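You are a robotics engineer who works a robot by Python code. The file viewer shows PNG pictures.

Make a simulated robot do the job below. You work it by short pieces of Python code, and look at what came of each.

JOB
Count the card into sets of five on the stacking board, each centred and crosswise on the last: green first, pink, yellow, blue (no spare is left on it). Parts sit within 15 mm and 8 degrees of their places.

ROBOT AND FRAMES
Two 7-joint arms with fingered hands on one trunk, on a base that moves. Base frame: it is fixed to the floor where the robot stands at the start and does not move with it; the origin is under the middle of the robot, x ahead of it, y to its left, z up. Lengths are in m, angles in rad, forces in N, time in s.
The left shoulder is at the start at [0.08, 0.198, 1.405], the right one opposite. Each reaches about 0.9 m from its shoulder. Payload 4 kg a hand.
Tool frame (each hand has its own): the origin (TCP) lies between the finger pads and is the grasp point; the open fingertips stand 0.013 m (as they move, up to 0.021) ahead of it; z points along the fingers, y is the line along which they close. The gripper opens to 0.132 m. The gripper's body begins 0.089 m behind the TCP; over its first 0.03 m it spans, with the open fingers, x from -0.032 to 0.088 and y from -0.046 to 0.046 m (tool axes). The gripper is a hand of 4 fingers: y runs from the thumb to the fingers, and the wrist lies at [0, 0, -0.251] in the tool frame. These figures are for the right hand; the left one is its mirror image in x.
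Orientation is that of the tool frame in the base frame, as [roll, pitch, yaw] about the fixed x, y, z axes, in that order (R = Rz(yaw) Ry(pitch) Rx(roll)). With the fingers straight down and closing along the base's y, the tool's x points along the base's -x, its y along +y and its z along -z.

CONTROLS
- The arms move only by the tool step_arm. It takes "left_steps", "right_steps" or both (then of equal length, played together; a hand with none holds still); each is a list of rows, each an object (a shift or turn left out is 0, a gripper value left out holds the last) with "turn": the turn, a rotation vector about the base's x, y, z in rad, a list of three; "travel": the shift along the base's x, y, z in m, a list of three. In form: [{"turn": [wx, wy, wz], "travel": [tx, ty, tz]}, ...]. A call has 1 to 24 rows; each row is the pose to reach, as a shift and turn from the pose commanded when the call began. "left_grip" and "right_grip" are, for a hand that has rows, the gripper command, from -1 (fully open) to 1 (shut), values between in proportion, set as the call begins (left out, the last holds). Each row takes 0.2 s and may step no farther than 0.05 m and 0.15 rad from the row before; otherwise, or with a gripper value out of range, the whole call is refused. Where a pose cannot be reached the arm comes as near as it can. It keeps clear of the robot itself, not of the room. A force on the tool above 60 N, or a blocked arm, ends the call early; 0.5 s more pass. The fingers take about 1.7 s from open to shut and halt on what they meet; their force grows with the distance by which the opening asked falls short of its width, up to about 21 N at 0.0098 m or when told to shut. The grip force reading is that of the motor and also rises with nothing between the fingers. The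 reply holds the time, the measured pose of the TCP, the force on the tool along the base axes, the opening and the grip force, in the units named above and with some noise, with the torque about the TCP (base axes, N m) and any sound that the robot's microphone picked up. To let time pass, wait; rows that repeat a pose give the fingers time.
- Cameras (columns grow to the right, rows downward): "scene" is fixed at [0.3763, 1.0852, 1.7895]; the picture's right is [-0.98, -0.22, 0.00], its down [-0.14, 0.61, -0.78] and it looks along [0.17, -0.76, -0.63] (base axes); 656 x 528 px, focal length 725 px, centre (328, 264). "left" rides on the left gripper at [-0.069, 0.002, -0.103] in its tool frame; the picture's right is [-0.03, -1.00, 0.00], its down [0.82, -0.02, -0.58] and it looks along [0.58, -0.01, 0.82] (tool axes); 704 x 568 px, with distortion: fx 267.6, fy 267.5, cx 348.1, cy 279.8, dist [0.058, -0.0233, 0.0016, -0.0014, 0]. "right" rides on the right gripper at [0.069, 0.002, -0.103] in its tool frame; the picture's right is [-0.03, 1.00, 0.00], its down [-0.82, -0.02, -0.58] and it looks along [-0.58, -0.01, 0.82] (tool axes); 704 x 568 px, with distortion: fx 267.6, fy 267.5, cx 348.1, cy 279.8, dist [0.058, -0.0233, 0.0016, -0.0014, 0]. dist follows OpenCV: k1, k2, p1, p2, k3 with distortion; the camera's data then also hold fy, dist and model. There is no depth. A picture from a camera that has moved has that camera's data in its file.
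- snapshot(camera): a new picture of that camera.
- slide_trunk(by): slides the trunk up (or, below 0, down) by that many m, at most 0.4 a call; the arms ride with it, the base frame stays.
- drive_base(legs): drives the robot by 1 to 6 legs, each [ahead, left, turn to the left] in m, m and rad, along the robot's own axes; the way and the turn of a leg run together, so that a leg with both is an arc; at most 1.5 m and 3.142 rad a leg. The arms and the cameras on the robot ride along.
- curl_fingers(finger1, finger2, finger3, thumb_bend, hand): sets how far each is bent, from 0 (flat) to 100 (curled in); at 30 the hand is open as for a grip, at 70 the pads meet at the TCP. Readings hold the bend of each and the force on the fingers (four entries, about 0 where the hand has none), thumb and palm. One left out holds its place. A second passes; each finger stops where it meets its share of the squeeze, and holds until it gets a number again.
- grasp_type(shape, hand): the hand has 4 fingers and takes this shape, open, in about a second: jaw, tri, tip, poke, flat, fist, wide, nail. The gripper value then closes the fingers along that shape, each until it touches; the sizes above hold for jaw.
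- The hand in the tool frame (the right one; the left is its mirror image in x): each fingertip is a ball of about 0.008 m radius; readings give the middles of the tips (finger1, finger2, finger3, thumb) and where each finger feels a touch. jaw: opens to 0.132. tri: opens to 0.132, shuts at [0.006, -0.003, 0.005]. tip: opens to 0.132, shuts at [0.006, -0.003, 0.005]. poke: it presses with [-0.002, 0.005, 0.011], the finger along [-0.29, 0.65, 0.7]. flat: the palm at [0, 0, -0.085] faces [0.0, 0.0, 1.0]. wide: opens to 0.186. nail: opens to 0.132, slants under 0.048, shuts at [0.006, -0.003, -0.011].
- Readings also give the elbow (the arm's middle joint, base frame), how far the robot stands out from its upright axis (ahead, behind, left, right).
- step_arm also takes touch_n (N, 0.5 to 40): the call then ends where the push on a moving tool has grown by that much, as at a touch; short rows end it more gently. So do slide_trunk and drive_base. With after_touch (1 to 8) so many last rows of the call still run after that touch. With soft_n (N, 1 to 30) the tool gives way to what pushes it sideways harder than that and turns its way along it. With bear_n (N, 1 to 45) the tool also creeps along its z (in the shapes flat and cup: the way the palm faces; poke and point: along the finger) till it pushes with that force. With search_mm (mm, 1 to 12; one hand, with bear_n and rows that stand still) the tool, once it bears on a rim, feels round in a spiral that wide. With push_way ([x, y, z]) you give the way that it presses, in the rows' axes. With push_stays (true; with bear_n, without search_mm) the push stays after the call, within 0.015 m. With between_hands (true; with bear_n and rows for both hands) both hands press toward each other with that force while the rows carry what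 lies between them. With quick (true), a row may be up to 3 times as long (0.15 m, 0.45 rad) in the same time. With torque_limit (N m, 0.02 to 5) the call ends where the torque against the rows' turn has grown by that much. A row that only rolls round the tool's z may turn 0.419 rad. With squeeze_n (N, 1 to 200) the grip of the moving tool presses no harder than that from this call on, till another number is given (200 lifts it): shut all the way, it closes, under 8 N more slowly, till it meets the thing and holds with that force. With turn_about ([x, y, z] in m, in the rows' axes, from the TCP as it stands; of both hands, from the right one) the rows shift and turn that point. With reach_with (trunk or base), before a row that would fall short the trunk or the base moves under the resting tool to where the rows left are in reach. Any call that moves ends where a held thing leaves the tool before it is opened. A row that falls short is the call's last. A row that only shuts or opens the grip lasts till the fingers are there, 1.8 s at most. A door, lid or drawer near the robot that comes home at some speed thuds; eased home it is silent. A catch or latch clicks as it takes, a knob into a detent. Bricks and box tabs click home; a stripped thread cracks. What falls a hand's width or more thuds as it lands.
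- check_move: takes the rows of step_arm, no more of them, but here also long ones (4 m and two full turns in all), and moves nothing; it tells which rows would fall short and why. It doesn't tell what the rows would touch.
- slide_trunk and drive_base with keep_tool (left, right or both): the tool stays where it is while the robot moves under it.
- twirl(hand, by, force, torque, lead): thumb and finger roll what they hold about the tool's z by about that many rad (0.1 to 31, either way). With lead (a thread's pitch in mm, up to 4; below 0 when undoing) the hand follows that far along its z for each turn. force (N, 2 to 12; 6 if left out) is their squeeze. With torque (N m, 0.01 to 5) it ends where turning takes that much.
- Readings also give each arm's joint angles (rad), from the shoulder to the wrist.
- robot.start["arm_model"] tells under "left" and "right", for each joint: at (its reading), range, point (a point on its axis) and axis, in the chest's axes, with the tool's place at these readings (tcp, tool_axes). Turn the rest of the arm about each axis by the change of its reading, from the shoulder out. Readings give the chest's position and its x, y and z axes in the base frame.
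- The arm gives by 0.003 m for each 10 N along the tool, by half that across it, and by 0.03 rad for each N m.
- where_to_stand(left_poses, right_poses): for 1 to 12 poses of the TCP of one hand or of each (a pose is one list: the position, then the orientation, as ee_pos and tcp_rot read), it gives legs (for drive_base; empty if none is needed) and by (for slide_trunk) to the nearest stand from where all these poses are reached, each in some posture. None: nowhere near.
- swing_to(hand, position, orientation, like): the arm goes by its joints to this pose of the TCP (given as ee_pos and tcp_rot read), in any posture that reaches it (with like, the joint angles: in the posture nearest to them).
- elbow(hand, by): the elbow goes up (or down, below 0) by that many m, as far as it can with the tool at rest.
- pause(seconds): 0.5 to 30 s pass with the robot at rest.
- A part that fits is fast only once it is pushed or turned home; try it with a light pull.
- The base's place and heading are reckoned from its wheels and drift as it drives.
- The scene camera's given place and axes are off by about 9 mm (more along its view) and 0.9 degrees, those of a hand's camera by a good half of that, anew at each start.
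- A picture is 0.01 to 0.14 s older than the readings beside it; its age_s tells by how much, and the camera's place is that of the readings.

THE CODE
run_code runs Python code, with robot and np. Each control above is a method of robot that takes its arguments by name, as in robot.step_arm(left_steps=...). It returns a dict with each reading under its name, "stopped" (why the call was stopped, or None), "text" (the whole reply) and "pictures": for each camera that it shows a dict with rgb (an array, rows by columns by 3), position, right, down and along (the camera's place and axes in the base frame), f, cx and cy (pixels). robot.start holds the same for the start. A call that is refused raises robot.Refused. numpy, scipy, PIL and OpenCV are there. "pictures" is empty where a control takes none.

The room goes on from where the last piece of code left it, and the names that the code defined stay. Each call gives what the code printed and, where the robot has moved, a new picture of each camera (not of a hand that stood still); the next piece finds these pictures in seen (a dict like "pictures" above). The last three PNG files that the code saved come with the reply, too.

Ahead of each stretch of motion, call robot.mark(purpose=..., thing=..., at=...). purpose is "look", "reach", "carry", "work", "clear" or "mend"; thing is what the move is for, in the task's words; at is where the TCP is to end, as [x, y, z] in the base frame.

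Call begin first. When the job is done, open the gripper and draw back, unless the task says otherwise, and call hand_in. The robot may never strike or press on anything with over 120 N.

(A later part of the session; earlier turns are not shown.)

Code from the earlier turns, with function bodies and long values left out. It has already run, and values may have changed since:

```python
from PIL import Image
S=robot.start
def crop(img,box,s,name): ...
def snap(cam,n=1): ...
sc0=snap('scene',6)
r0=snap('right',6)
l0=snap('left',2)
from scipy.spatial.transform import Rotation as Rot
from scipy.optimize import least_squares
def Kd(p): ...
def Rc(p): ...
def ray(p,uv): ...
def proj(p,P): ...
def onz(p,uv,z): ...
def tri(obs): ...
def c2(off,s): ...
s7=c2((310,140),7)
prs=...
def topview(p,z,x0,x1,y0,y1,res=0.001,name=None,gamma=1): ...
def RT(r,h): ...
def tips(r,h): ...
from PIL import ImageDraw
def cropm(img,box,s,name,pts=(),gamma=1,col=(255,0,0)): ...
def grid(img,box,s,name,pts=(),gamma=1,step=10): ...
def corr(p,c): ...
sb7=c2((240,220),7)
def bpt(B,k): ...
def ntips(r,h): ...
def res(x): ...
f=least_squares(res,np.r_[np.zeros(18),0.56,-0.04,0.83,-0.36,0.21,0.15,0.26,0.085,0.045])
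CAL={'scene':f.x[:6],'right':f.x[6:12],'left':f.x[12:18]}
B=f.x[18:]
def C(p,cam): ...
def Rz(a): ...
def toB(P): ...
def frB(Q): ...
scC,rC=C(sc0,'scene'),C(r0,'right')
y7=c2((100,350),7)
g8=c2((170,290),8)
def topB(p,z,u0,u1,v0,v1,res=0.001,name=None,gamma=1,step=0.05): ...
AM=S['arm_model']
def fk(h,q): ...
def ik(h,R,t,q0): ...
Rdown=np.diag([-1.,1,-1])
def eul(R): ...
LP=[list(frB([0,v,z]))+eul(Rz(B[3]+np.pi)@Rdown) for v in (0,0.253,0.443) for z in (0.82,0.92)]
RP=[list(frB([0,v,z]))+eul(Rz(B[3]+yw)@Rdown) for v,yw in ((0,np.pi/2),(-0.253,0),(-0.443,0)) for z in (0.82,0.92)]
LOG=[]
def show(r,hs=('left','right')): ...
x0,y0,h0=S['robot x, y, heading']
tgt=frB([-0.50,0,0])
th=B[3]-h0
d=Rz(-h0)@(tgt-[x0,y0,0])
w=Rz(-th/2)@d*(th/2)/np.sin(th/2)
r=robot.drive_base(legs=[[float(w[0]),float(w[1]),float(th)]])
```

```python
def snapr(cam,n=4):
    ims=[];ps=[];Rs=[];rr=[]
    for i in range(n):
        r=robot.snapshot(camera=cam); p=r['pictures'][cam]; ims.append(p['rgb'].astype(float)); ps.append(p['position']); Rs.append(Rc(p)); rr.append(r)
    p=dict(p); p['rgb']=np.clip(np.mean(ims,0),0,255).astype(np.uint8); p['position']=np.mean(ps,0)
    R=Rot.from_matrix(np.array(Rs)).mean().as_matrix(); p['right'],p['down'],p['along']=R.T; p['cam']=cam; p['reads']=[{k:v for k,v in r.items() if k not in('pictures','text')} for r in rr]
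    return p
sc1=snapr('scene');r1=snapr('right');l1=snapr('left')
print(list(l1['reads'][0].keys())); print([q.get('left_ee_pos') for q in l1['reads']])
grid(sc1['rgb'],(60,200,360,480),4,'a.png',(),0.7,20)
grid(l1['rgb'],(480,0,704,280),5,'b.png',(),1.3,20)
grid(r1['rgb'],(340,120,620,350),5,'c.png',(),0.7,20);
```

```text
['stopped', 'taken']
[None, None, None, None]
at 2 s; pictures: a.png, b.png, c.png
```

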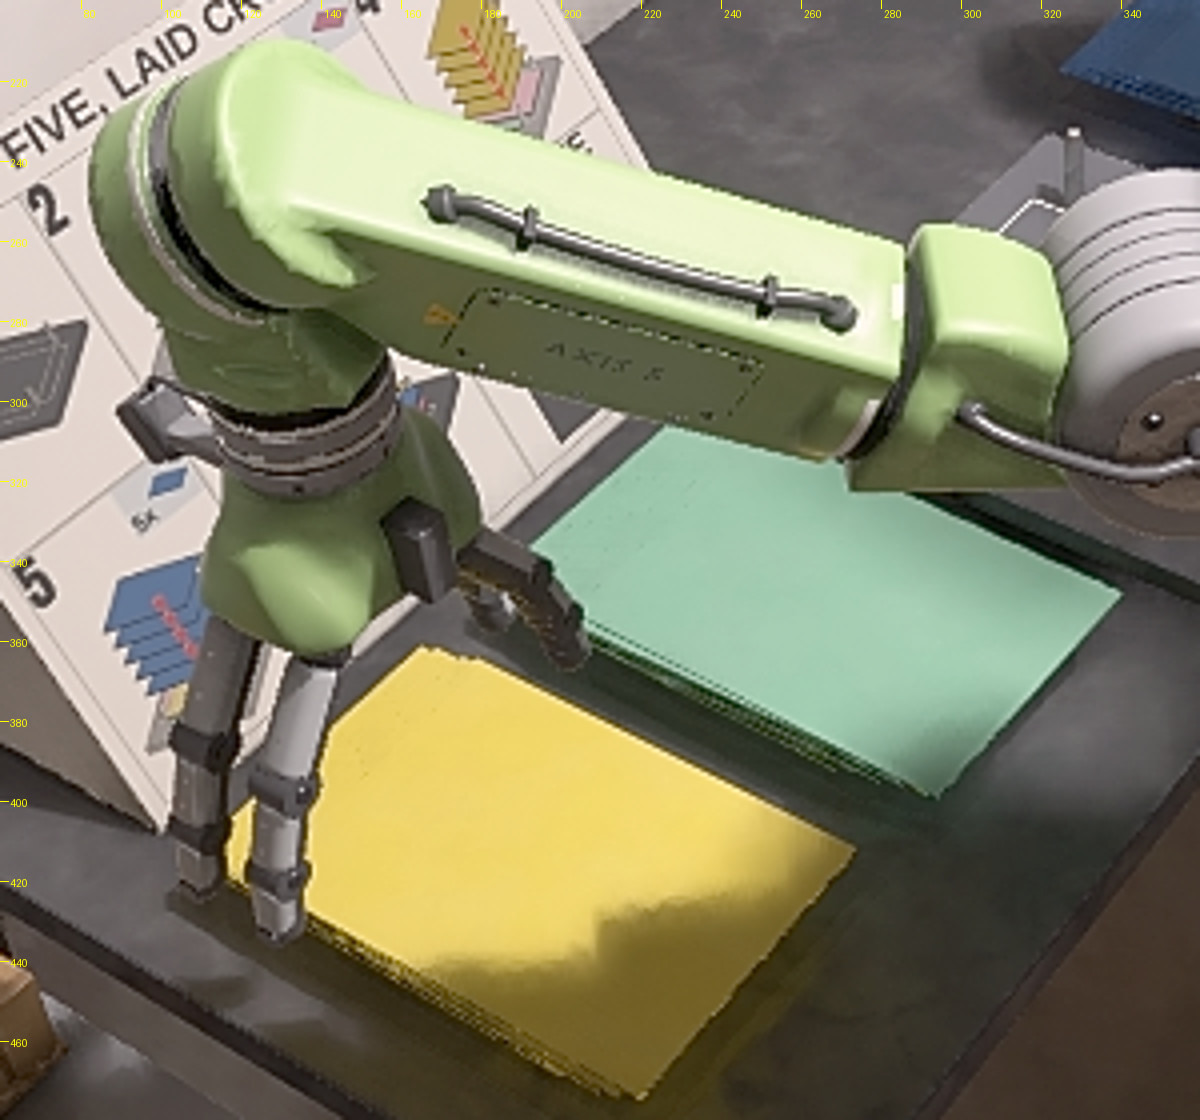

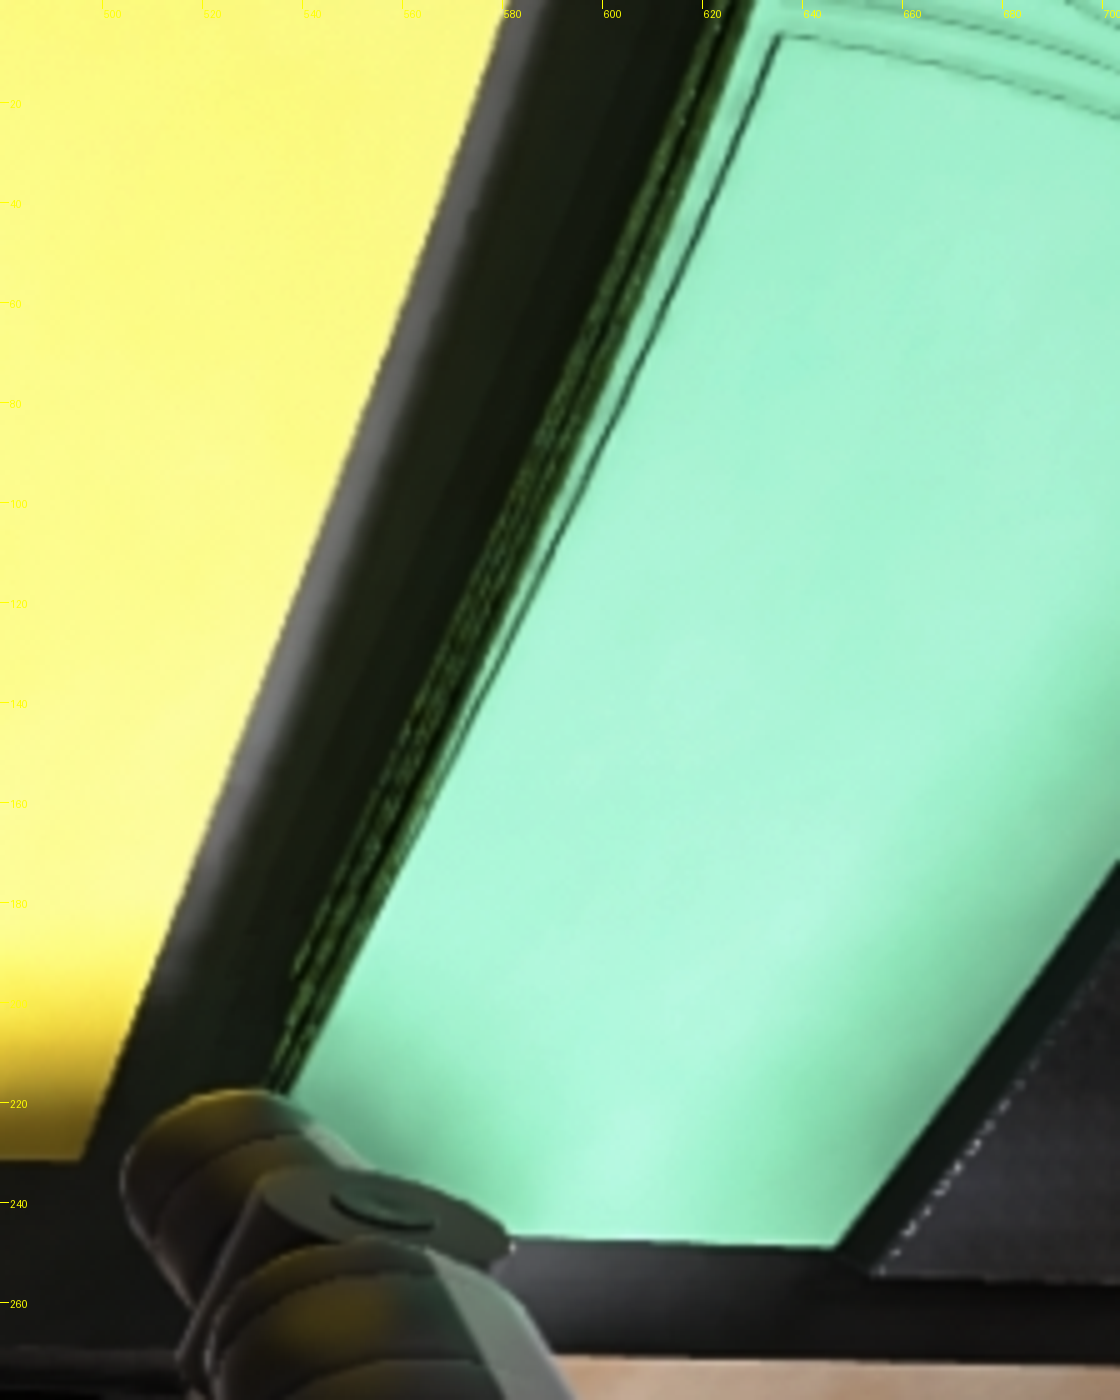

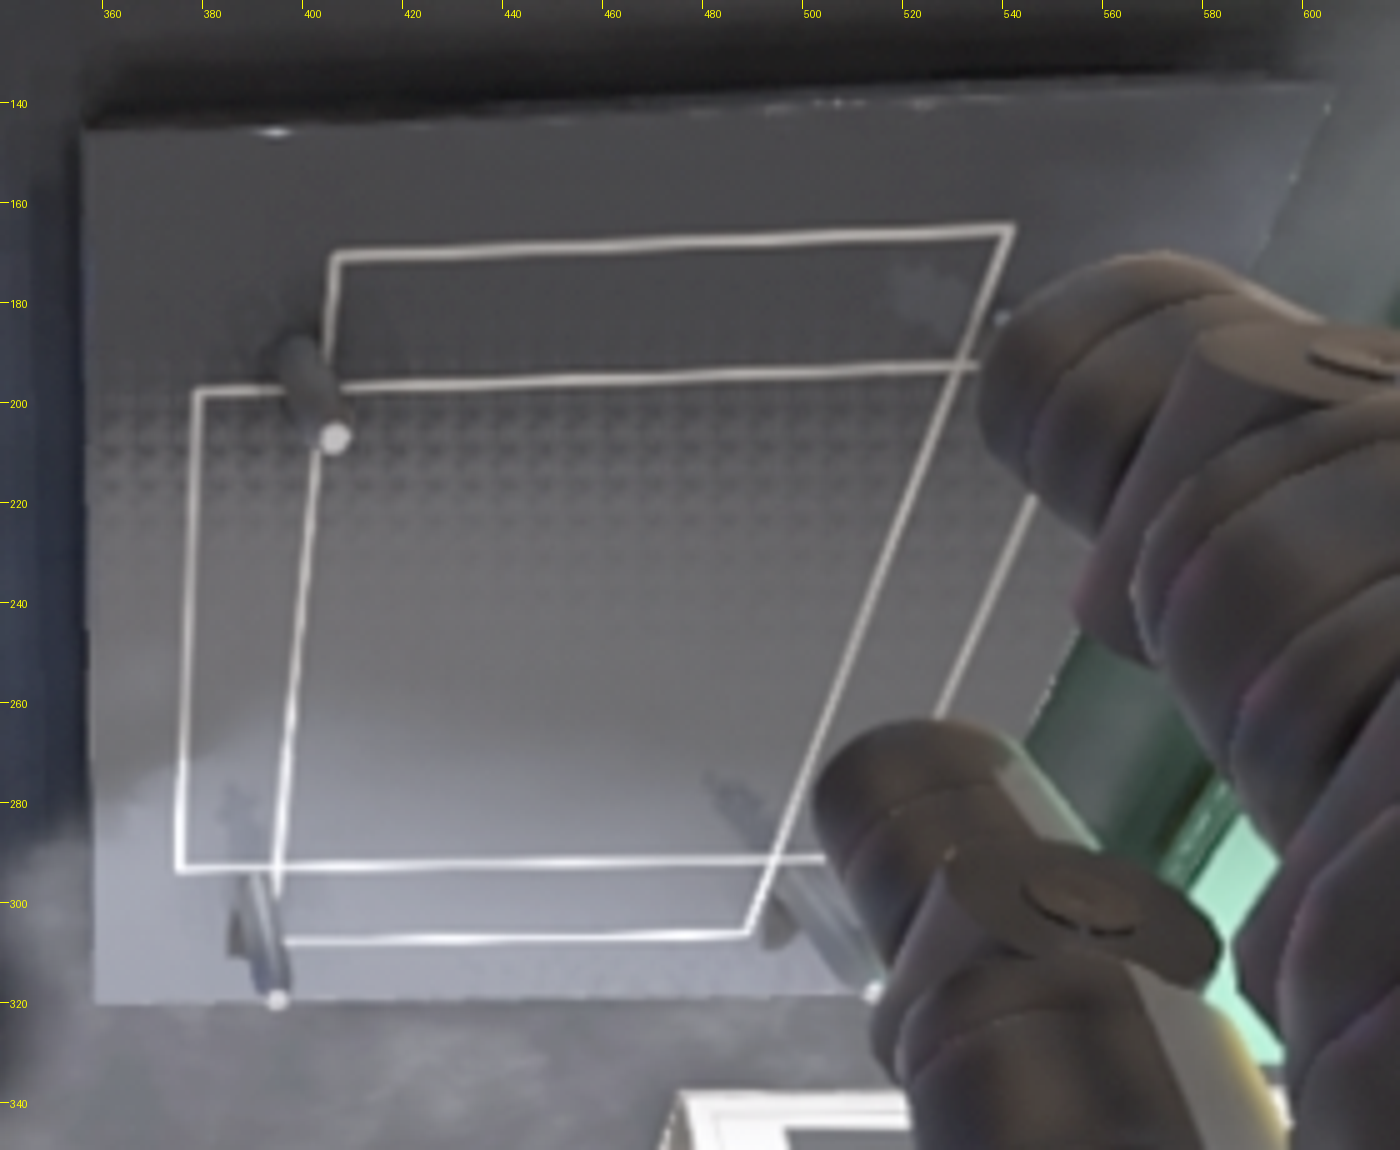

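```python
LAST={'r':r}
def pose(h): return RT(LAST['r'],h)
def mkrows(h,way,vmax=0.04,wmax=0.14,n=None,ease=True):
    """way: list of (pos,R) base frame; path through them from current pose, spline-rounded"""
    R0,t0=pose(h); P=[t0]+[np.array(w[0]) for w in way]; W=[np.zeros(3)]+[w[1] if np.ndim(w[1])==1 else Rot.from_matrix(w[1]@R0.T).as_rotvec() for w in way]
    P=np.array(P)-t0; W=np.array(W)
    seg=np.maximum(np.linalg.norm(np.diff(P,axis=0),axis=1)/vmax,np.linalg.norm(np.diff(W,axis=0),axis=1)/wmax); s=np.r_[0,np.cumsum(np.maximum(seg,1e-6))]
    n=n or max(1,int(np.ceil(s[-1])))
    ss=np.linspace(0,s[-1],n+1)[1:]
    return [{'travel':[float(np.interp(x,s,P[:,i])) for i in range(3)],'turn':[float(np.interp(x,s,W[:,i])) for i in range(3)]} for x in ss]
def step(**k):
    r=robot.step_arm(**k); LAST['r']=r; LOG.append({a:b for a,b in r.items() if a not in('pictures',)}); return r
def RB(yw): return Rz(B[3]+yw)@Rdown
print('tube',toB(tri([(C(sc1,'scene'),(137,514)),(C(l1,'left'),(216,261))])[0]))
tg=frB([-0.005,0.251,0.93])
robot.mark(purpose='reach',thing='green card',at=[float(a) for a in tg])
r=robot.grasp_type(shape='wide',hand='left'); LAST['r']=r; print(r['left_fingertips'],r['left_bend'],r['left_finger_gap'])
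R0,t0=pose('left'); Rt=RB(np.pi)
wv=Rot.from_matrix(Rt@R0.T).as_rotvec()
if wv[2]>0: wv=wv-2*np.pi*wv/np.linalg.norm(wv)
n=23; rows=[]
for i in range(1,n+1):
    s=i/n; e=s*s*(3-2*s); p=(tg-t0)*np.array([1,1,0])*(1-(1-s)**2)+np.array([0,0,(tg-t0)[2]*e])
    rows.append({'travel':[float(a) for a in p],'turn':[float(a) for a in wv*s]})
print(wv, robot.check_move(left_steps=rows)['text'])
```

```text
tube [-0.0887  0.6679  0.9278]
[[-0.0176, 0.102, -0.0134], [0.0183, 0.1018, -0.0131], [0.0173, -0.1025, -0.0127], [-0.0178, -0.1005, -0.0141]] [2.0, 2.0, 2.0, 0.0] 0.1861
[-0.0024 -0.0018 -3.1376] every row is in reach
left fingertips at the last pose, as now bent (base frame): [[0.62, 0.094, 0.944], [0.654, 0.081, 0.944], [0.727, 0.271, 0.944], [0.693, 0.283, 0.945]]
at 3 s; pictures: scene, left
```

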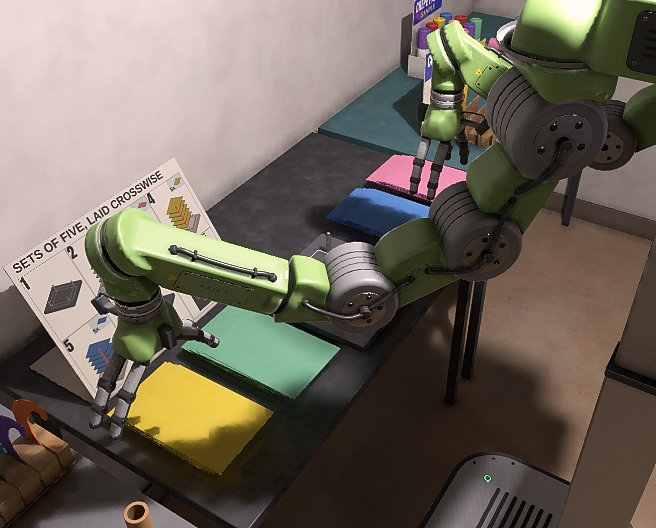

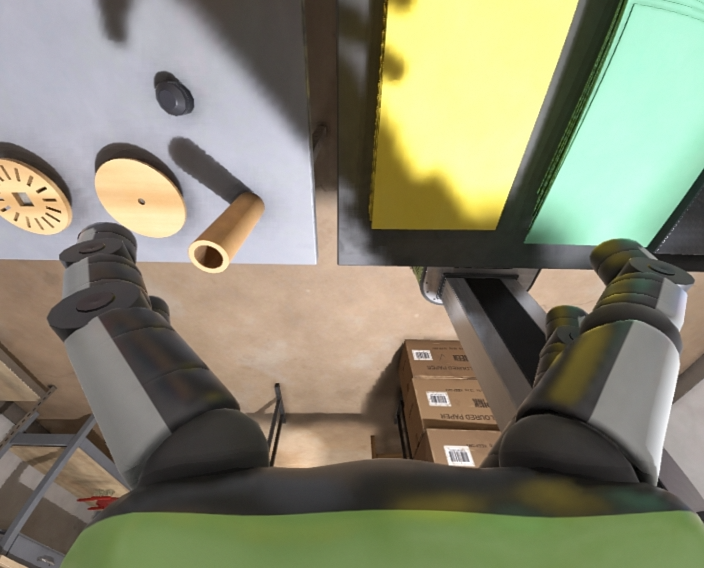

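```python
l1b=snapr('left'); l1b['r']=LAST['r']
r=step(left_steps=rows,left_grip=-0.8); show(r,['left']); print(r['left_fingertips'],r['left_bend'],r['left_joint angles'])
l2=snapr('left',6); sc2=snapr('scene'); r2=snapr('right'); l2['r']=r
print([np.round(robot.snapshot(camera='left')['pictures']['left']['position'],4) for i in range(4)])
grid(l2['rgb'],(0,0,704,568),2,'a.png',(),1,50);
```

```text
t 8.8 stopped None
left B [-0.0067  0.2501  0.9309] rot [-0.006  0.002 -3.135] F [-0.3, 0.0, 0.1] gap 0.1657 gf 0.0 ff [0.0, 0.0, 0.1, 0.1, 0.0, 0.1]
["left joints allow a turn about the tool's z of: [3.84, -2.443]"]
[[-0.018, 0.0914, -0.006], [0.0182, 0.0908, -0.0061], [0.0186, -0.0909, -0.0063], [-0.0178, -0.0912, -0.0066]] [14.0, 14.0, 14.0, 4.0] [0.113, -0.155, 0.852, 1.157, 2.262, 2.354, 0.586]
[array([0.6083, 0.2048, 1.0356]), array([0.6083, 0.2048, 1.0356]), array([0.6083, 0.2048, 1.0356]), array([0.6083, 0.2048, 1.0356])]
at 9 s; pictures: scene, left, a.png
```

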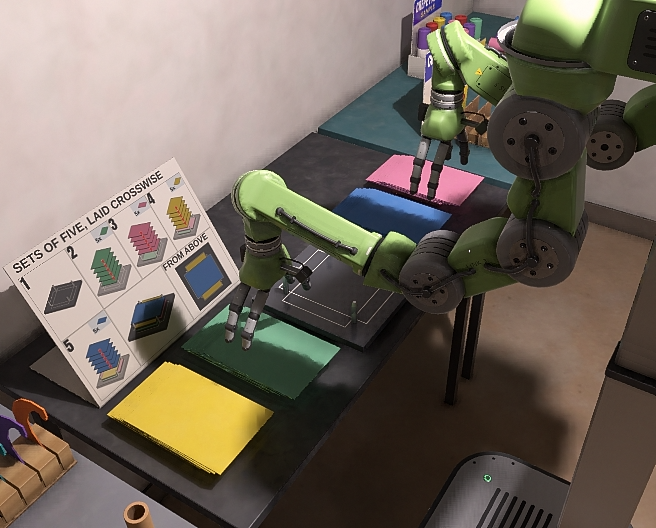

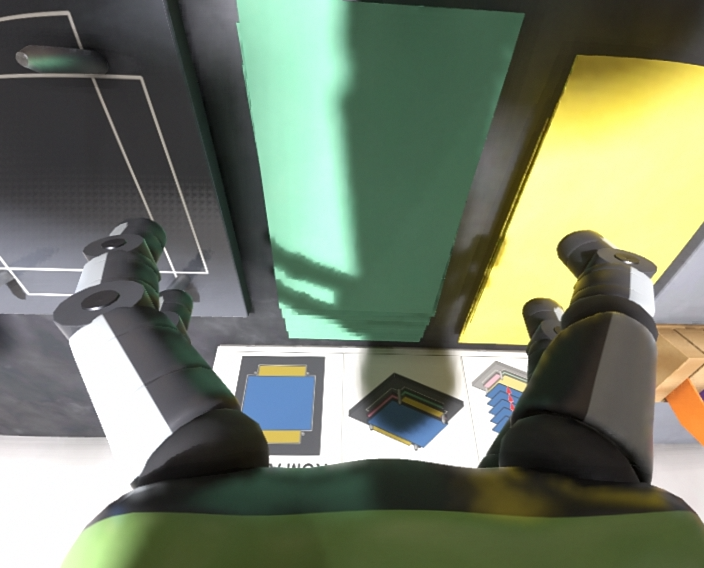

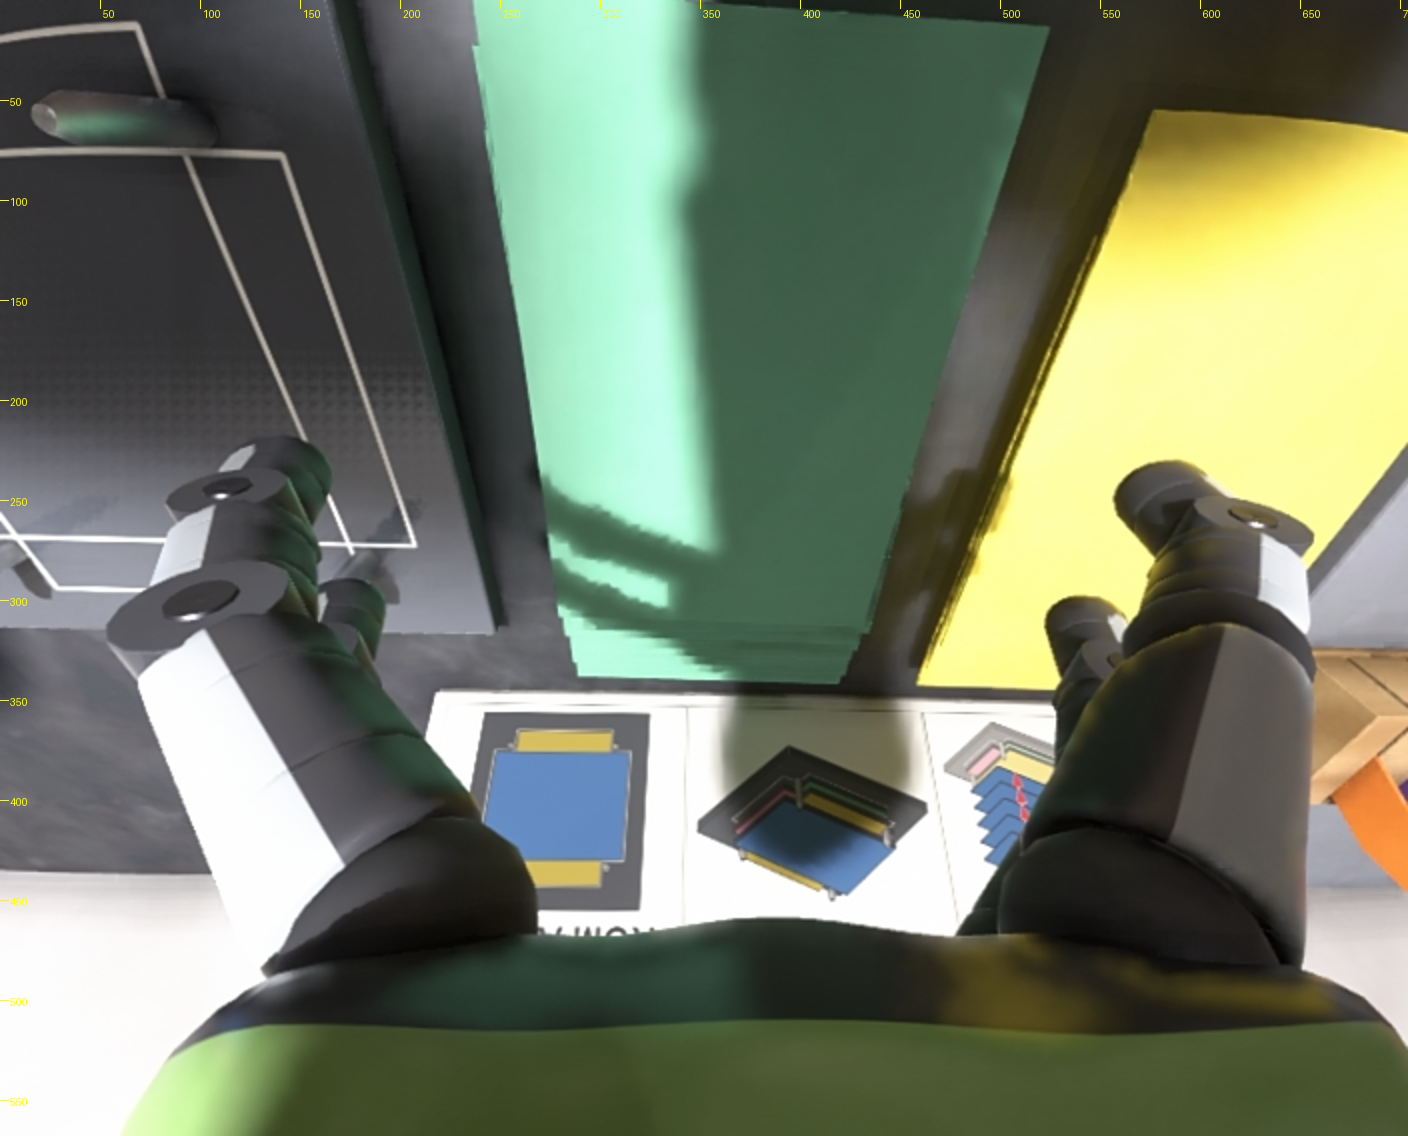

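```python
for p,rr in ((l2,l2['r']),(l1b,l1b['r']),(l0,S)):
    R,t=RT(rr,'left'); print((p['position']-t)@R, Rot.from_matrix(R.T@Rc(p)).as_rotvec())
def multi(lst,s,name,gamma=1,step=10,W=1500):
    ims=[grid(im,b,s,None,pts,gamma,step) for im,b,*pp in lst for pts in [pp[0] if pp else ()]]
    x=y=0;h=0;pos=[]
    for i in ims:
        if x+i.width>W: x=0;y+=h+4;h=0
        pos.append((x,y)); x+=i.width+4; h=max(h,i.height)
    o=Image.new('RGB',(max(p[0]+i.width for p,i in zip(pos,ims)),y+h))
    for i,p in zip(ims,pos): o.paste(i,p)
    o.save(name)
grid(l2['rgb'],(265,285,475,355),7,'a.png',(),1)
multi([(l2['rgb'],b) for b in [(500,0,545,40),(555,35,600,75),(215,0,260,60),(50,0,95,40),(5,40,50,80),(120,55,165,95),(185,255,255,325),(0,250,50,305)]],7,'b.png',0.7)
multi([(l1b['rgb'],b) for b in [(615,0,704,35),(480,210,545,260),(625,225,675,270),(355,210,400,250)]],7,'c.png',0.8)
```

```text
[-0.0683  0.002  -0.1044] [-0.4775  0.4894 -1.5413]
[-0.0692  0.0016 -0.1033] [-0.4797  0.4921 -1.5404]
[-0.0705  0.0004 -0.1033] [-0.4787  0.4888 -1.5391]
at 9 s; pictures: a.png, b.png, c.png
```

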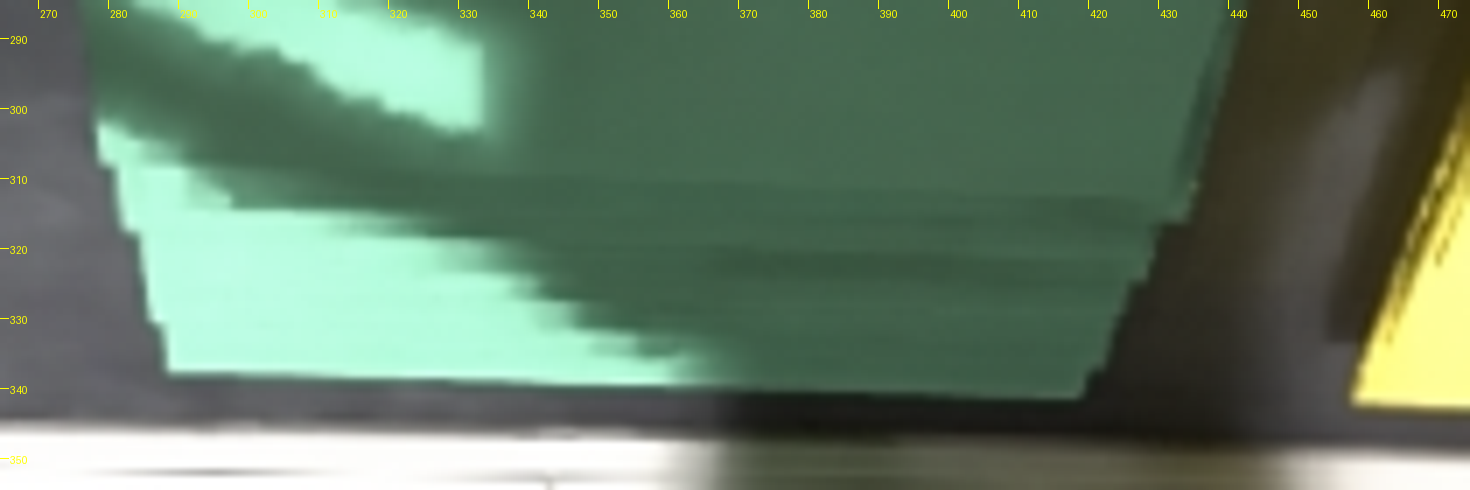

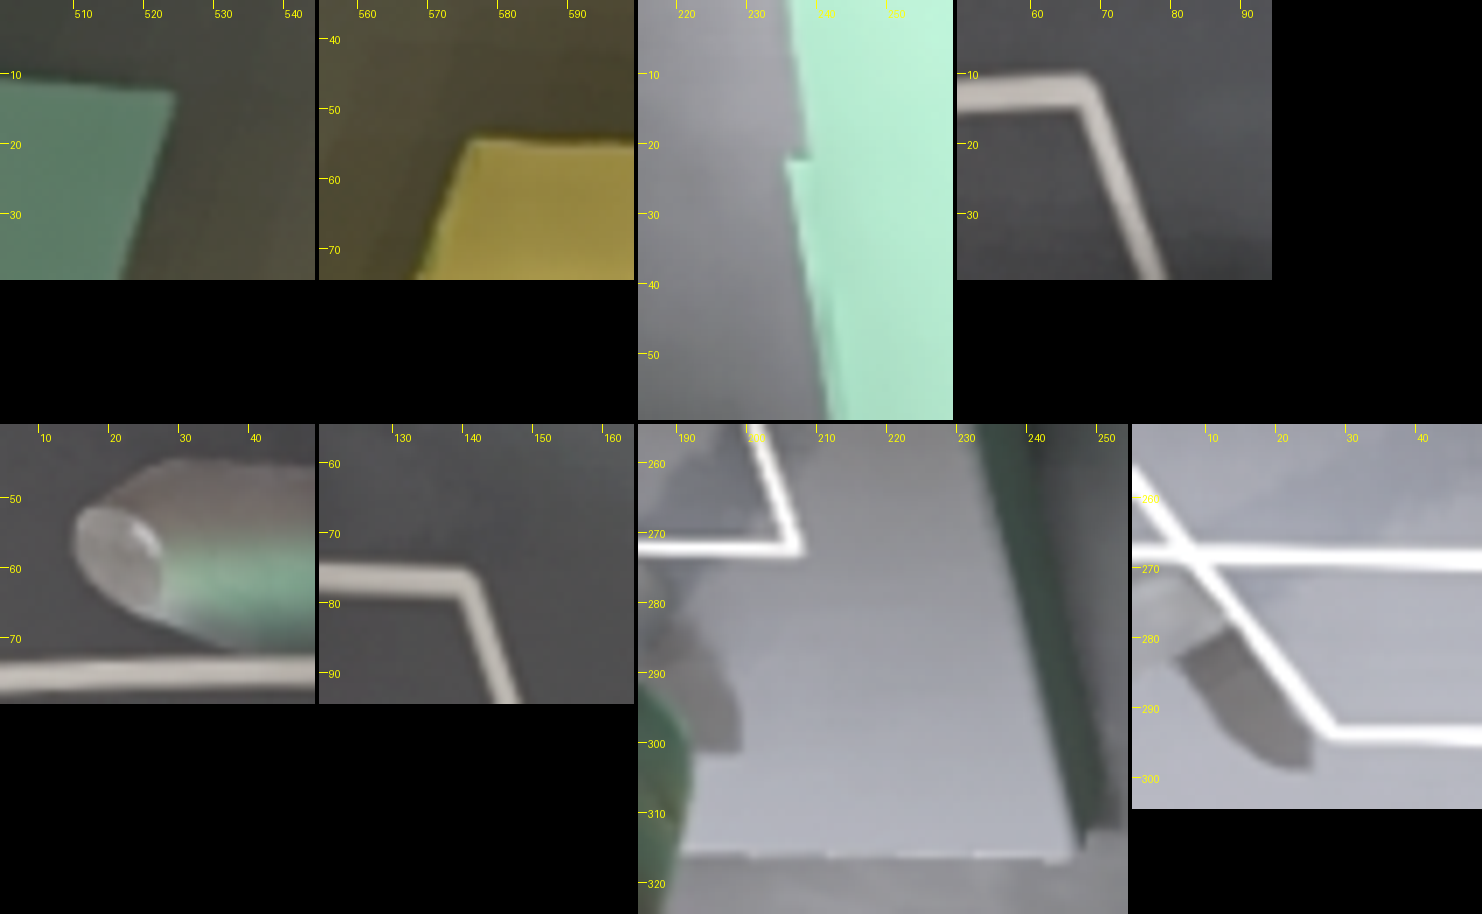

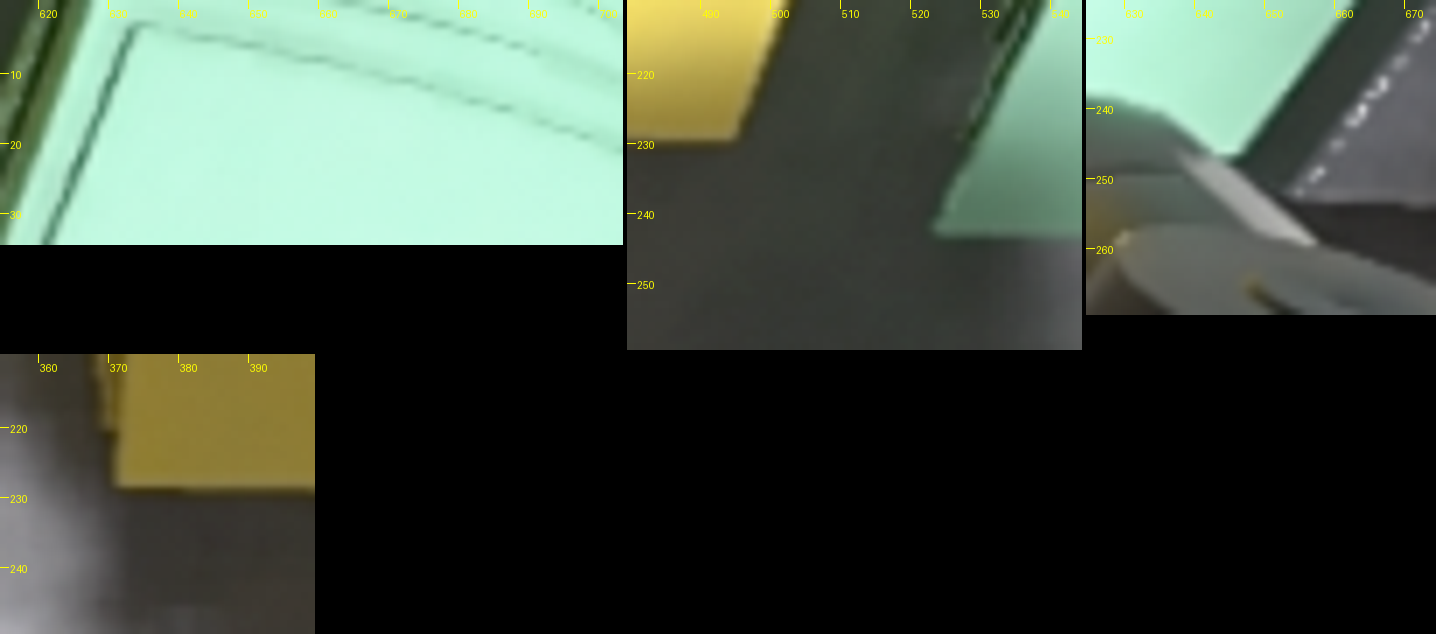

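```python
rc5=c2((340,120),5)
obsR1={('A',-1,-1):rc5(335,259),('A',-1,1):rc5(1009,230),('A',1,1):rc5(749,934),('B',-1,-1):rc5(198,392),('B',1,-1):rc5(180,869),('X',1,-1):rc5(278,867),('X',1,1):rc5(774,859),('X',-1,1):rc5(957,368),
('C',1,-1):rc5(95,1003),('P',-1,-1):rc5(334,438),('P',1,-1):rc5(277,1000)}
obsL2={('A',-1,1):(67.6,12.3),('B',-1,1):(140.6,77.2),('B',1,1):(206.9,272.3),('A',1,-1):(28.0,293.6),('X',1,-1):(8.2,268.2),('P',-1,1):(21.5,58.8),('C',1,1):(247,316.6)}
def cpt(c,su,sv,cL=0.21,cW=0.148): # card corner in board frame
    return np.array([c[0],c[1],c[2]])+Rz(c[3])@np.array([su*cL/2,sv*cW/2,0])
def b2w(B,Q): return np.array(Q)@Rz(B[3]).T+[B[0],B[1],0]
s4=c2((60,200),4)
cardobs=[ # (view, card, su, sv, uv)
('l2','g',-1,1,(524.7,12.8)),('l2','g',1,-1,(278.6,308.0)),('l2','g',1,1,(429.0,312.8)),('l2','y',-1,-1,(576.0,54.0)),
('l1b','g',1,1,(634.0,3.2)),('l1b','g',-1,1,(523.0,243.0)),('l1b','g',-1,-1,(646.4,247.2)),('l1b','y',-1,-1,(495.0,229.5)),('l1b','y',-1,1,(371.0,228.4)),
('sc','y',-1,1,y7(846,877)),('sc','y',-1,-1,y7(1224,434)),('sc','y',1,-1,y7(560,102)),('sc','g',1,-1,g8(665,146)),('sc','g',1,1,g8(268,506)),('sc','g',-1,-1,s4(1123,594)),('sc','g',-1,1,s4(937,797)),
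('l2','gb',1,-1,(288.3,337.7)),('l2','gb',1,1,(419.3,341.4)),('sc','gb',1,1,g8(88,457)),('sc','gb',1,-1,g8(483,108))]
def unpack(x):
    Bo=np.r_[x[18:27]]; Bn=Bo.copy(); Bn[[0,1,3]]=x[27:30]
    return x[:6],x[6:12],x[12:18],Bo,Bn,{'g':x[30:34],'y':x[34:38],'gb':x[38:42]},x[42:44]
def res2(x):
    cs,cr,cl,Bo,Bn,cd,dim=unpack(x); o=list(res(x[:27]))
    o+=list(((proj(corr(r1,cr),np.array([bpt(Bn,k) for k in obsR1]))-np.array(list(obsR1.values())))/0.4).ravel())
    o+=list(((proj(corr(l2,cl),np.array([bpt(Bn,k) for k in obsL2]))-np.array(list(obsL2.values())))/0.4).ravel())
    V={'l2':(corr(l2,cl),Bn),'l1b':(corr(l1b,cl),Bn),'sc':(corr(sc0,cs),Bo)}
    for v,c,su,sv,uv in cardobs:
        o+=list((proj(V[v][0],b2w(V[v][1],cpt(cd[c],su,sv,*dim)))[0]-uv)/0.5)
    return np.array(o)
x0=np.r_[f.x,B[[0,1,3]],-0.005,0.251,0.841,0,0.007,0.443,0.838,0,0.05,0.253,0.828,0,0.21,0.148]
f2=least_squares(res2,x0,loss='soft_l1',f_scale=2); u=unpack(f2.x)
for a in u: print(a)
print(np.round(f2.fun[102:],1)); print(np.sqrt(np.diag(np.linalg.inv(f2.jac.T@f2.jac))))
```

```text
[ 0.0053 -0.0077 -0.0257  0.001   0.0064  0.0246]
[-0.0006  0.0039  0.0248 -0.0087 -0.0012 -0.0012]
[-0.0065 -0.0014 -0.0039 -0.0054  0.0035  0.0002]
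[ 0.5902 -0.0521  0.8155 -0.3662  0.2139  0.1518  0.2683  0.0829  0.0519]
[ 0.5886 -0.0515  0.8155 -0.3654  0.2139  0.1518  0.2683  0.0829  0.0519]
{'g': array([-0.0065,  0.255 ,  0.842 , -0.0201]), 'y': array([0.0097, 0.4436, 0.8382, 0.007 ]), 'gb': array([ 0.0492,  0.2564,  0.829 , -0.0144])}
[0.2095 0.1481]
[ 0.9 -1.1  0.5 -0.4 -1.5  0.6  0.1  0.6 -0.3  0.4  0.1  0.5 -0.2  0.3  0.6 -0.9 -0.2  1.  -0.2  0.7  0.1  0.3  0.3  0.4 -0.4 -0.2 -0.1  0.1  0.7  0.9 -0.7
 -0.   0.7 -0.6 -1.4 -0.5 -0.4 -0.4 -0.8 -1.3  3.  -0.1  0.   0.7  0.6 -0.6  1.2  0.  -1.5 -0.6  0.2  0.5  0.3  1.2 -1.1 -0.4 -0.3  0.4  3.   2.  -1.2 -1.1
 -0.9 -1.  -0.  -0.2  0.3  1.2 -0.1 -0.1  0.1 -0.1 -0.3  0.2  0.  -0.4]
[0.0027 0.0034 0.0027 0.0023 0.0019 0.0021 0.0007 0.0006 0.0007 0.0019 0.0019 0.0016 0.0006 0.0007 0.0007 0.0022 0.0015 0.0015 0.0007 0.0006 0.001  0.0019
 0.0004 0.0003 0.0006 0.0002 0.0003 0.0006 0.0005 0.0015 0.0004 0.0005 0.001  0.0024 0.0007 0.0008 0.001  0.0046 0.001  0.0009 0.0013 0.0066 0.0006 0.0005]
at 9 s; pictures: none, as the robot has not moved
```

```python
CAL={'scene':u[0],'right':u[1],'left':u[2]}; Bo=u[3]; B=u[4]; CD=u[5]
PAIRS={'left':[(l2,l2['r']),(l1b,l1b['r']),(l0,S)],'right':[(r0,S)]}
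def mount():
    ps=[];Rs=[];M=np.diag([-1.,1,1])
    for h in PAIRS:
        for p,rr in PAIRS[h]:
            R,t=RT(rr,h); a=(p['position']-t)@R; Rm=R.T@Rc(p)
            if h=='right': a=M@a; Rm=M@Rm@np.diag([-1.,1,1])@np.eye(3); 
            ps.append(a); Rs.append((h,R.T@Rc(p)))
    return np.mean(ps,0),len(ps),{h:Rot.from_matrix(np.array([b for a,b in Rs if a==h])).mean().as_matrix() for h in PAIRS}
print(mount())
MP={'left':np.array([-0.069,0.0018,-0.1033]),'right':np.array([0.069,0.0018,-0.1033])}; MR=mount()[2]
def tcp_from(p,h):
    R=Rc(p)@MR[h].T; U,_,Vt=np.linalg.svd(R); R=U@Vt; return R,np.array(p['position'])-R@MP[h]
def pose(h): return tcp_from(robot.snapshot(camera=h)['pictures'][h],h)
def step(**k):
    r=robot.step_arm(**k); LAST['r']=r; LOG.append({a:b for a,b in r.items() if a not in('pictures',)})
    for h in ('left','right'):
        if h in r['pictures']: PAIRS[h].append(({a:b for a,b in r['pictures'][h].items() if a!='rgb'},LOG[-1]))
    return r
def showp(h):
    R,t=pose(h); w=Rot.from_matrix(Rz(B[3]).T@R@Rdown.T).as_euler('xyz'); print(h,'true TCP in B',toB(t),'rpy',w); return toB(t),w
def line(h,tB,yw,fr):
    R0,t0=pose(h); d=frB(tB)-t0; w=Rot.from_matrix(RB(yw)@R0.T).as_rotvec()
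    return [{'travel':[float(a) for a in d*s],'turn':[float(a) for a in w*s]} for s in fr]
showp('left')
g=CD['g']; tB=[g[0],g[1],0.8428]
robot.mark(purpose='reach',thing='green card',at=[float(a) for a in frB(tB)])
r=step(left_steps=line('left',tB,np.pi+g[3],[0.3,0.65,0.9,1.0]),left_grip=-0.78); show(r,['left']); showp('left')
l3=snapr('left'); grid(l3['rgb'],(0,0,704,568),2,'a.png',proj(C(l3,'left'),np.array([frB(cpt(g,a,b)) for a in (-1,1) for b in (-1,1)])),1,50);
```

```text
(array([-0.0692,  0.0015, -0.1042]), 4, {'left': array([[-0.0248,  0.8157,  0.578 ],
       [-0.9997, -0.0205, -0.0141],
       [ 0.0004, -0.5782,  0.8159]]), 'right': array([[-0.0221, -0.8163, -0.5772],
       [ 0.9998, -0.0182, -0.0125],
       [-0.0003, -0.5773,  0.8165]])})
left true TCP in B [-0.0048  0.2487  0.9319] rpy [-0.0016 -0.0053 -3.1373]
t 10.1 stopped None
left B [-0.0063  0.2559  0.8408] rot [-0.005  0.007  3.115] F [-0.9, -0.6, -0.5] gap 0.166 gf 0.1 ff [0.0, 0.0, 0.1, 0.0, 0.0, 0.1]
["left joints allow a turn about the tool's z of: [3.84, -2.269]"]
left true TCP in B [-0.0064  0.256   0.8409] rpy [0.0056 0.0038 3.1169]
at 10 s; pictures: scene, left, a.png
```

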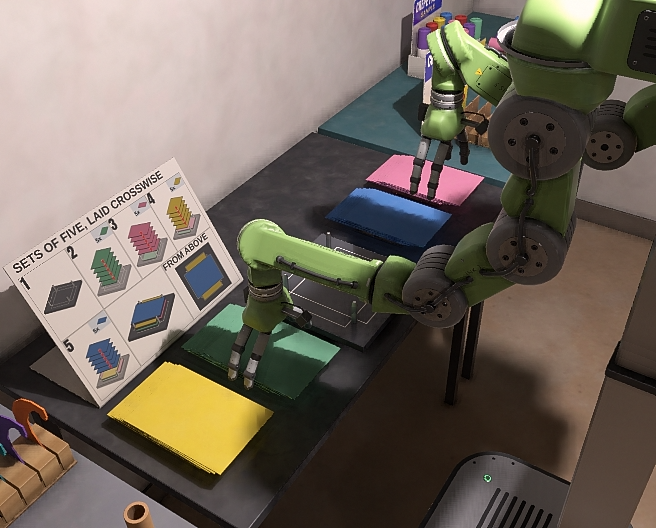

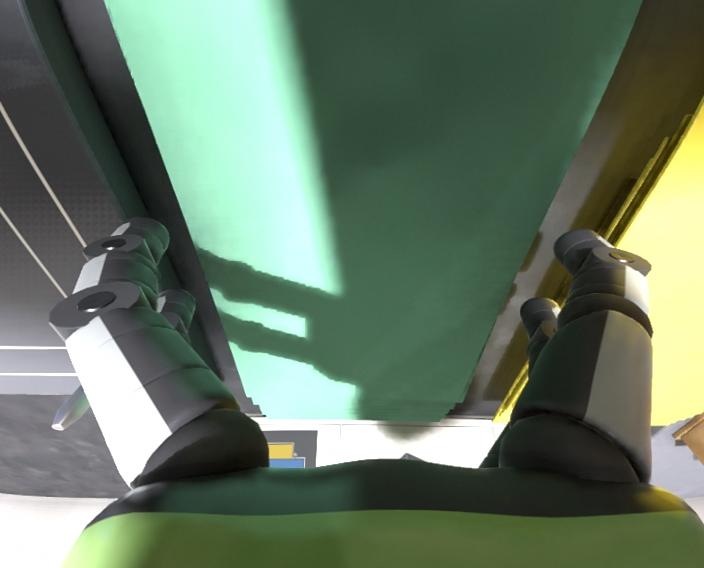

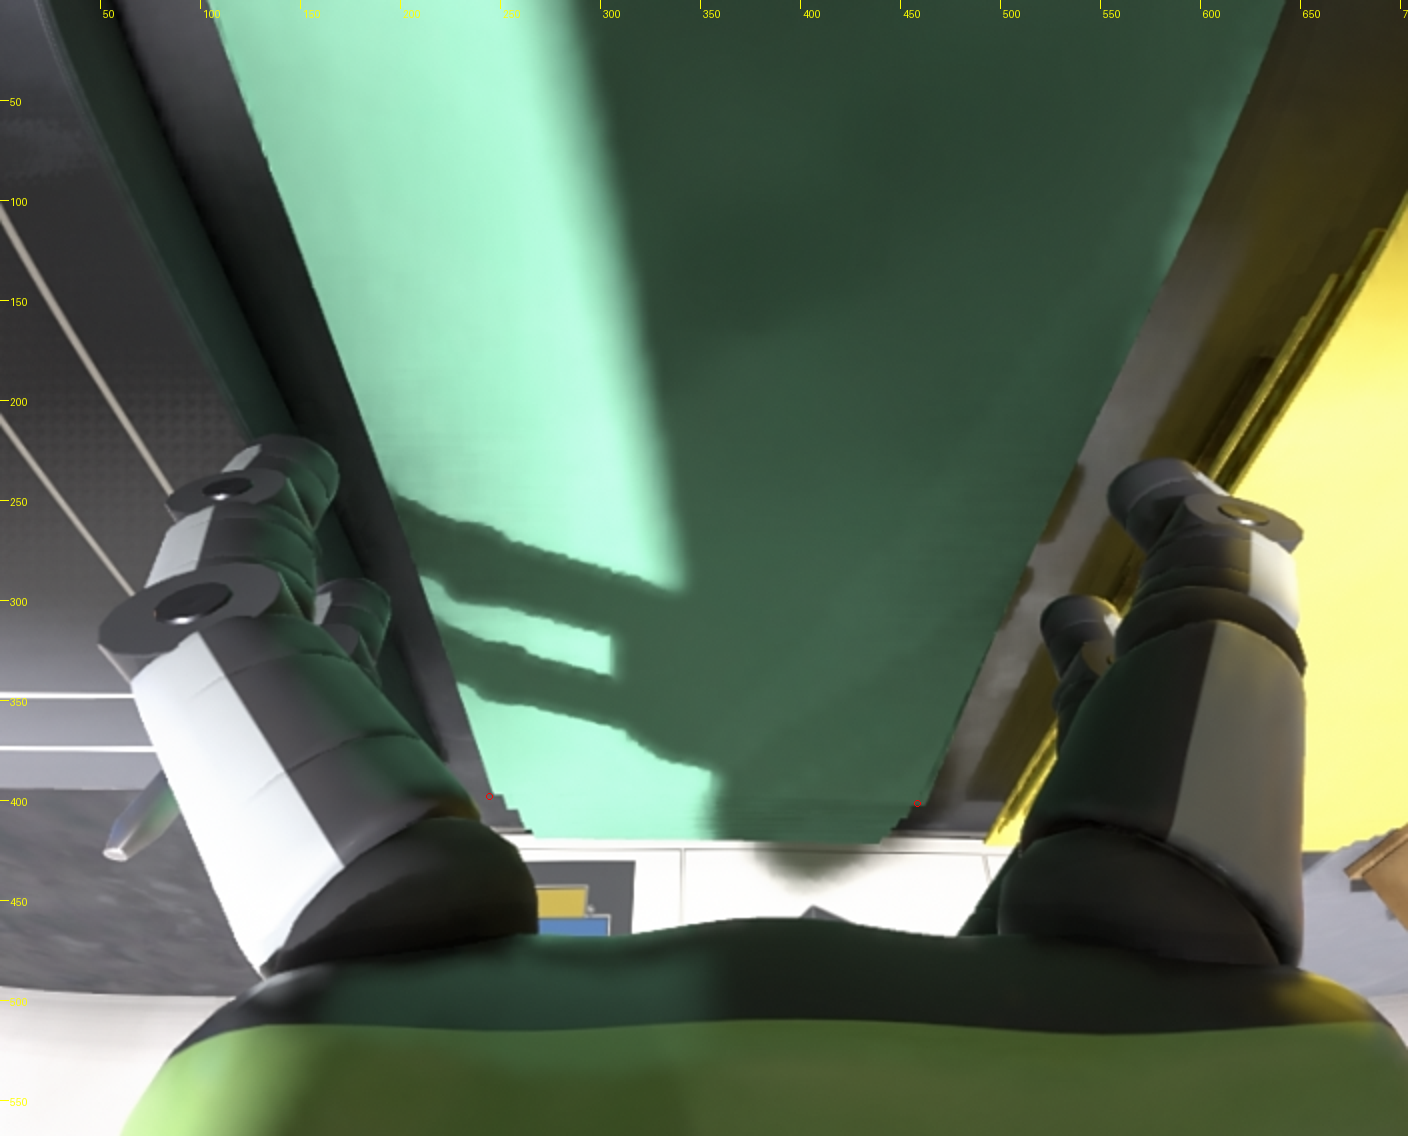

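```python
print(r['left_fingertips'],r['left_bend'],r['left_joint angles'],r['chest position'],r['chest axes']); showp('left')
print(LOG[-2]['chest position'],LOG[-2]['chest axes'])
from scipy.ndimage import map_coordinates, gaussian_filter1d
def edgepts(p,P0,P1,n=40,w=8,mode='edge',chan=None):
    """image points of the strongest edge near the projected segment"""
    s=np.linspace(0,1,n)[:,None]; P=P0+(P1-P0)*s; uv=proj(p,P); uv2=proj(p,P+(P1-P0)*1e-3); t=uv2-uv; t/=np.linalg.norm(t,axis=1)[:,None]; nn=np.c_[-t[:,1],t[:,0]]
    im=p['rgb'].astype(float); H,Wd=im.shape[:2]; k=np.arange(-w,w+.01,0.25); out=[]
    for a,b,tt,ss in zip(uv,nn,t,s[:,0]):
        pts=a+k[:,None]*b
        if pts[:,0].min()<2 or pts[:,1].min()<2 or pts[:,0].max()>Wd-3 or pts[:,1].max()>H-3: continue
        prof=np.array([np.mean([map_coordinates(im[...,c],[pts[:,1]+o*tt[1],pts[:,0]+o*tt[0]],order=1) for o in (-1.5,-.5,.5,1.5)],0) for c in range(3)])
        if mode=='edge': gr=np.linalg.norm(gaussian_filter1d(prof,2.5,axis=1,order=1,mode='nearest'),axis=0)
        else: gr=-gaussian_filter1d(prof.mean(0),5,order=2,mode='nearest')
        i=int(np.argmax(gr[2:-2]))+2; den=gr[i-1]-2*gr[i]+gr[i+1]; o=0.5*(gr[i-1]-gr[i+1])/den if den<0 else 0
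        out.append((*(a+(k[i]+np.clip(o,-1,1)*0.25)*b),gr[i],ss))
    return np.array(out)
def cardedges(p,c,sides=((0,-1),(0,1)),rng=(-1,1),w=8,n=40):
    out={}
    for su,sv in sides:
        a,b=((rng[0],sv),(rng[1],sv)) if su==0 else ((su,-.9),(su,.9))
        e=edgepts(p,frB(cpt(c,*a)),frB(cpt(c,*b)),n,w)
        if len(e): out[(su,sv)]=np.array([toB(onz(p,q[:2],c[2])) for q in e])
    return out
E=cardedges(C(l3,'left'),g)
for k,v in E.items(): print(k,np.round(v[::2,:2]*1000,1).tolist())
```

```text
[[-0.0184, 0.0896, -0.0062], [0.0174, 0.0898, -0.0056], [0.0182, -0.09, -0.0059], [-0.0183, -0.0909, -0.0052]] [15.0, 15.0, 15.0, 7.0] [0.136, -0.068, 0.586, 1.121, 2.485, 2.002, 0.754] [0.1293, 0.1315, 1.4043] [[0.9318, -0.363, -0.0014], [0.363, 0.9318, -0.0002], [0.0014, -0.0003, 1.0]]
left true TCP in B [-0.0064  0.256   0.8409] rpy [0.0056 0.0038 3.1169]
[0.1293, 0.1314, 1.4042] [[0.9318, -0.363, -0.0014], [0.363, 0.9318, -0.0002], [0.0014, -0.0004, 1.0]]
(0, -1) [[-91.7, 183.8], [-81.1, 184.1], [-70.5, 184.0], [-59.7, 183.8], [-49.0, 183.5], [-38.3, 183.3], [-27.5, 183.1], [-16.7, 182.8], [-6.0, 182.5], [4.7, 182.4], [15.5, 182.2], [26.3, 181.9], [37.0, 181.8], [47.8, 181.5], [58.5, 181.2], [69.3, 181.0], [80.0, 180.7], [90.9, 180.4]]
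(0, 1) [[-94.1, 329.8], [-83.4, 329.6], [-72.6, 329.4], [-61.9, 329.2], [-51.2, 329.0], [-40.4, 328.8], [-29.6, 328.8], [-17.1, 332.2], [-8.2, 328.1], [4.2, 331.2], [14.6, 330.1], [24.5, 328.3], [35.5, 328.5], [46.5, 328.6], [57.5, 328.8], [67.3, 327.0], [79.6, 329.2], [90.7, 329.4], [101.5, 329.3]]
at 10 s; pictures: none, as the robot has not moved
```

```python
robot.mark(purpose='reach',thing='green card',at=[float(a) for a in pose('left')[1]])
r=step(left_steps=[{'travel':[0,0,0]}],left_grip=-0.5,squeeze_n=3); show(r,['left']); showp('left'); print(r['left_fingertips'],r['left_bend'])
l4=snapr('left'); grid(l4['rgb'],(0,0,704,568),2,'a.png',(),0.8,50);
E=cardedges(C(l4,'left'),[g[0],g[1],0.8402,g[3]])
for k,v in E.items(): print(k,np.round(v[::2,:2]*1000,1).tolist())
```

```text
t 11.2 stopped None
left B [-0.0062  0.2555  0.8409] rot [-0.006  0.007  3.117] F [0.1, 0.8, 1.9] gap 0.1497 gf 2.8 ff [1.6, 1.5, 1.5, 0.0, 1.7, 0.0]
["left joints allow a turn about the tool's z of: [3.84, -2.269]"]
left true TCP in B [-0.0063  0.2555  0.841 ] rpy [0.0055 0.0055 3.1174]
[[-0.0172, 0.0827, 0.0002], [0.0179, 0.081, 0.0007], [0.0186, -0.0811, 0.0014], [-0.0181, -0.0806, 0.0014]] [23.0, 24.0, 24.0, 20.0]
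(0, -1) [[-91.2, 181.4], [-80.5, 181.5], [-69.8, 181.7], [-59.1, 181.7], [-48.4, 181.8], [-37.6, 181.6], [-27.2, 182.2], [-17.1, 183.7], [-5.4, 181.1], [5.4, 180.8], [17.1, 178.5], [26.9, 180.4], [37.6, 180.3], [48.4, 180.1], [59.1, 180.0], [69.9, 179.8], [80.6, 179.6], [91.4, 179.4]]
(0, 1) [[-93.8, 331.0], [-83.0, 330.9], [-72.2, 330.7], [-61.4, 330.5], [-50.6, 330.5], [-39.8, 330.2], [-29.0, 330.1], [-19.3, 327.6], [-7.4, 329.8], [3.6, 330.0], [13.8, 328.6], [25.1, 329.3], [35.8, 329.1], [46.7, 329.0], [57.6, 329.0], [68.7, 329.2], [79.7, 329.4], [90.6, 329.4], [101.8, 329.7]]
at 11 s; pictures: scene, left, a.png
```

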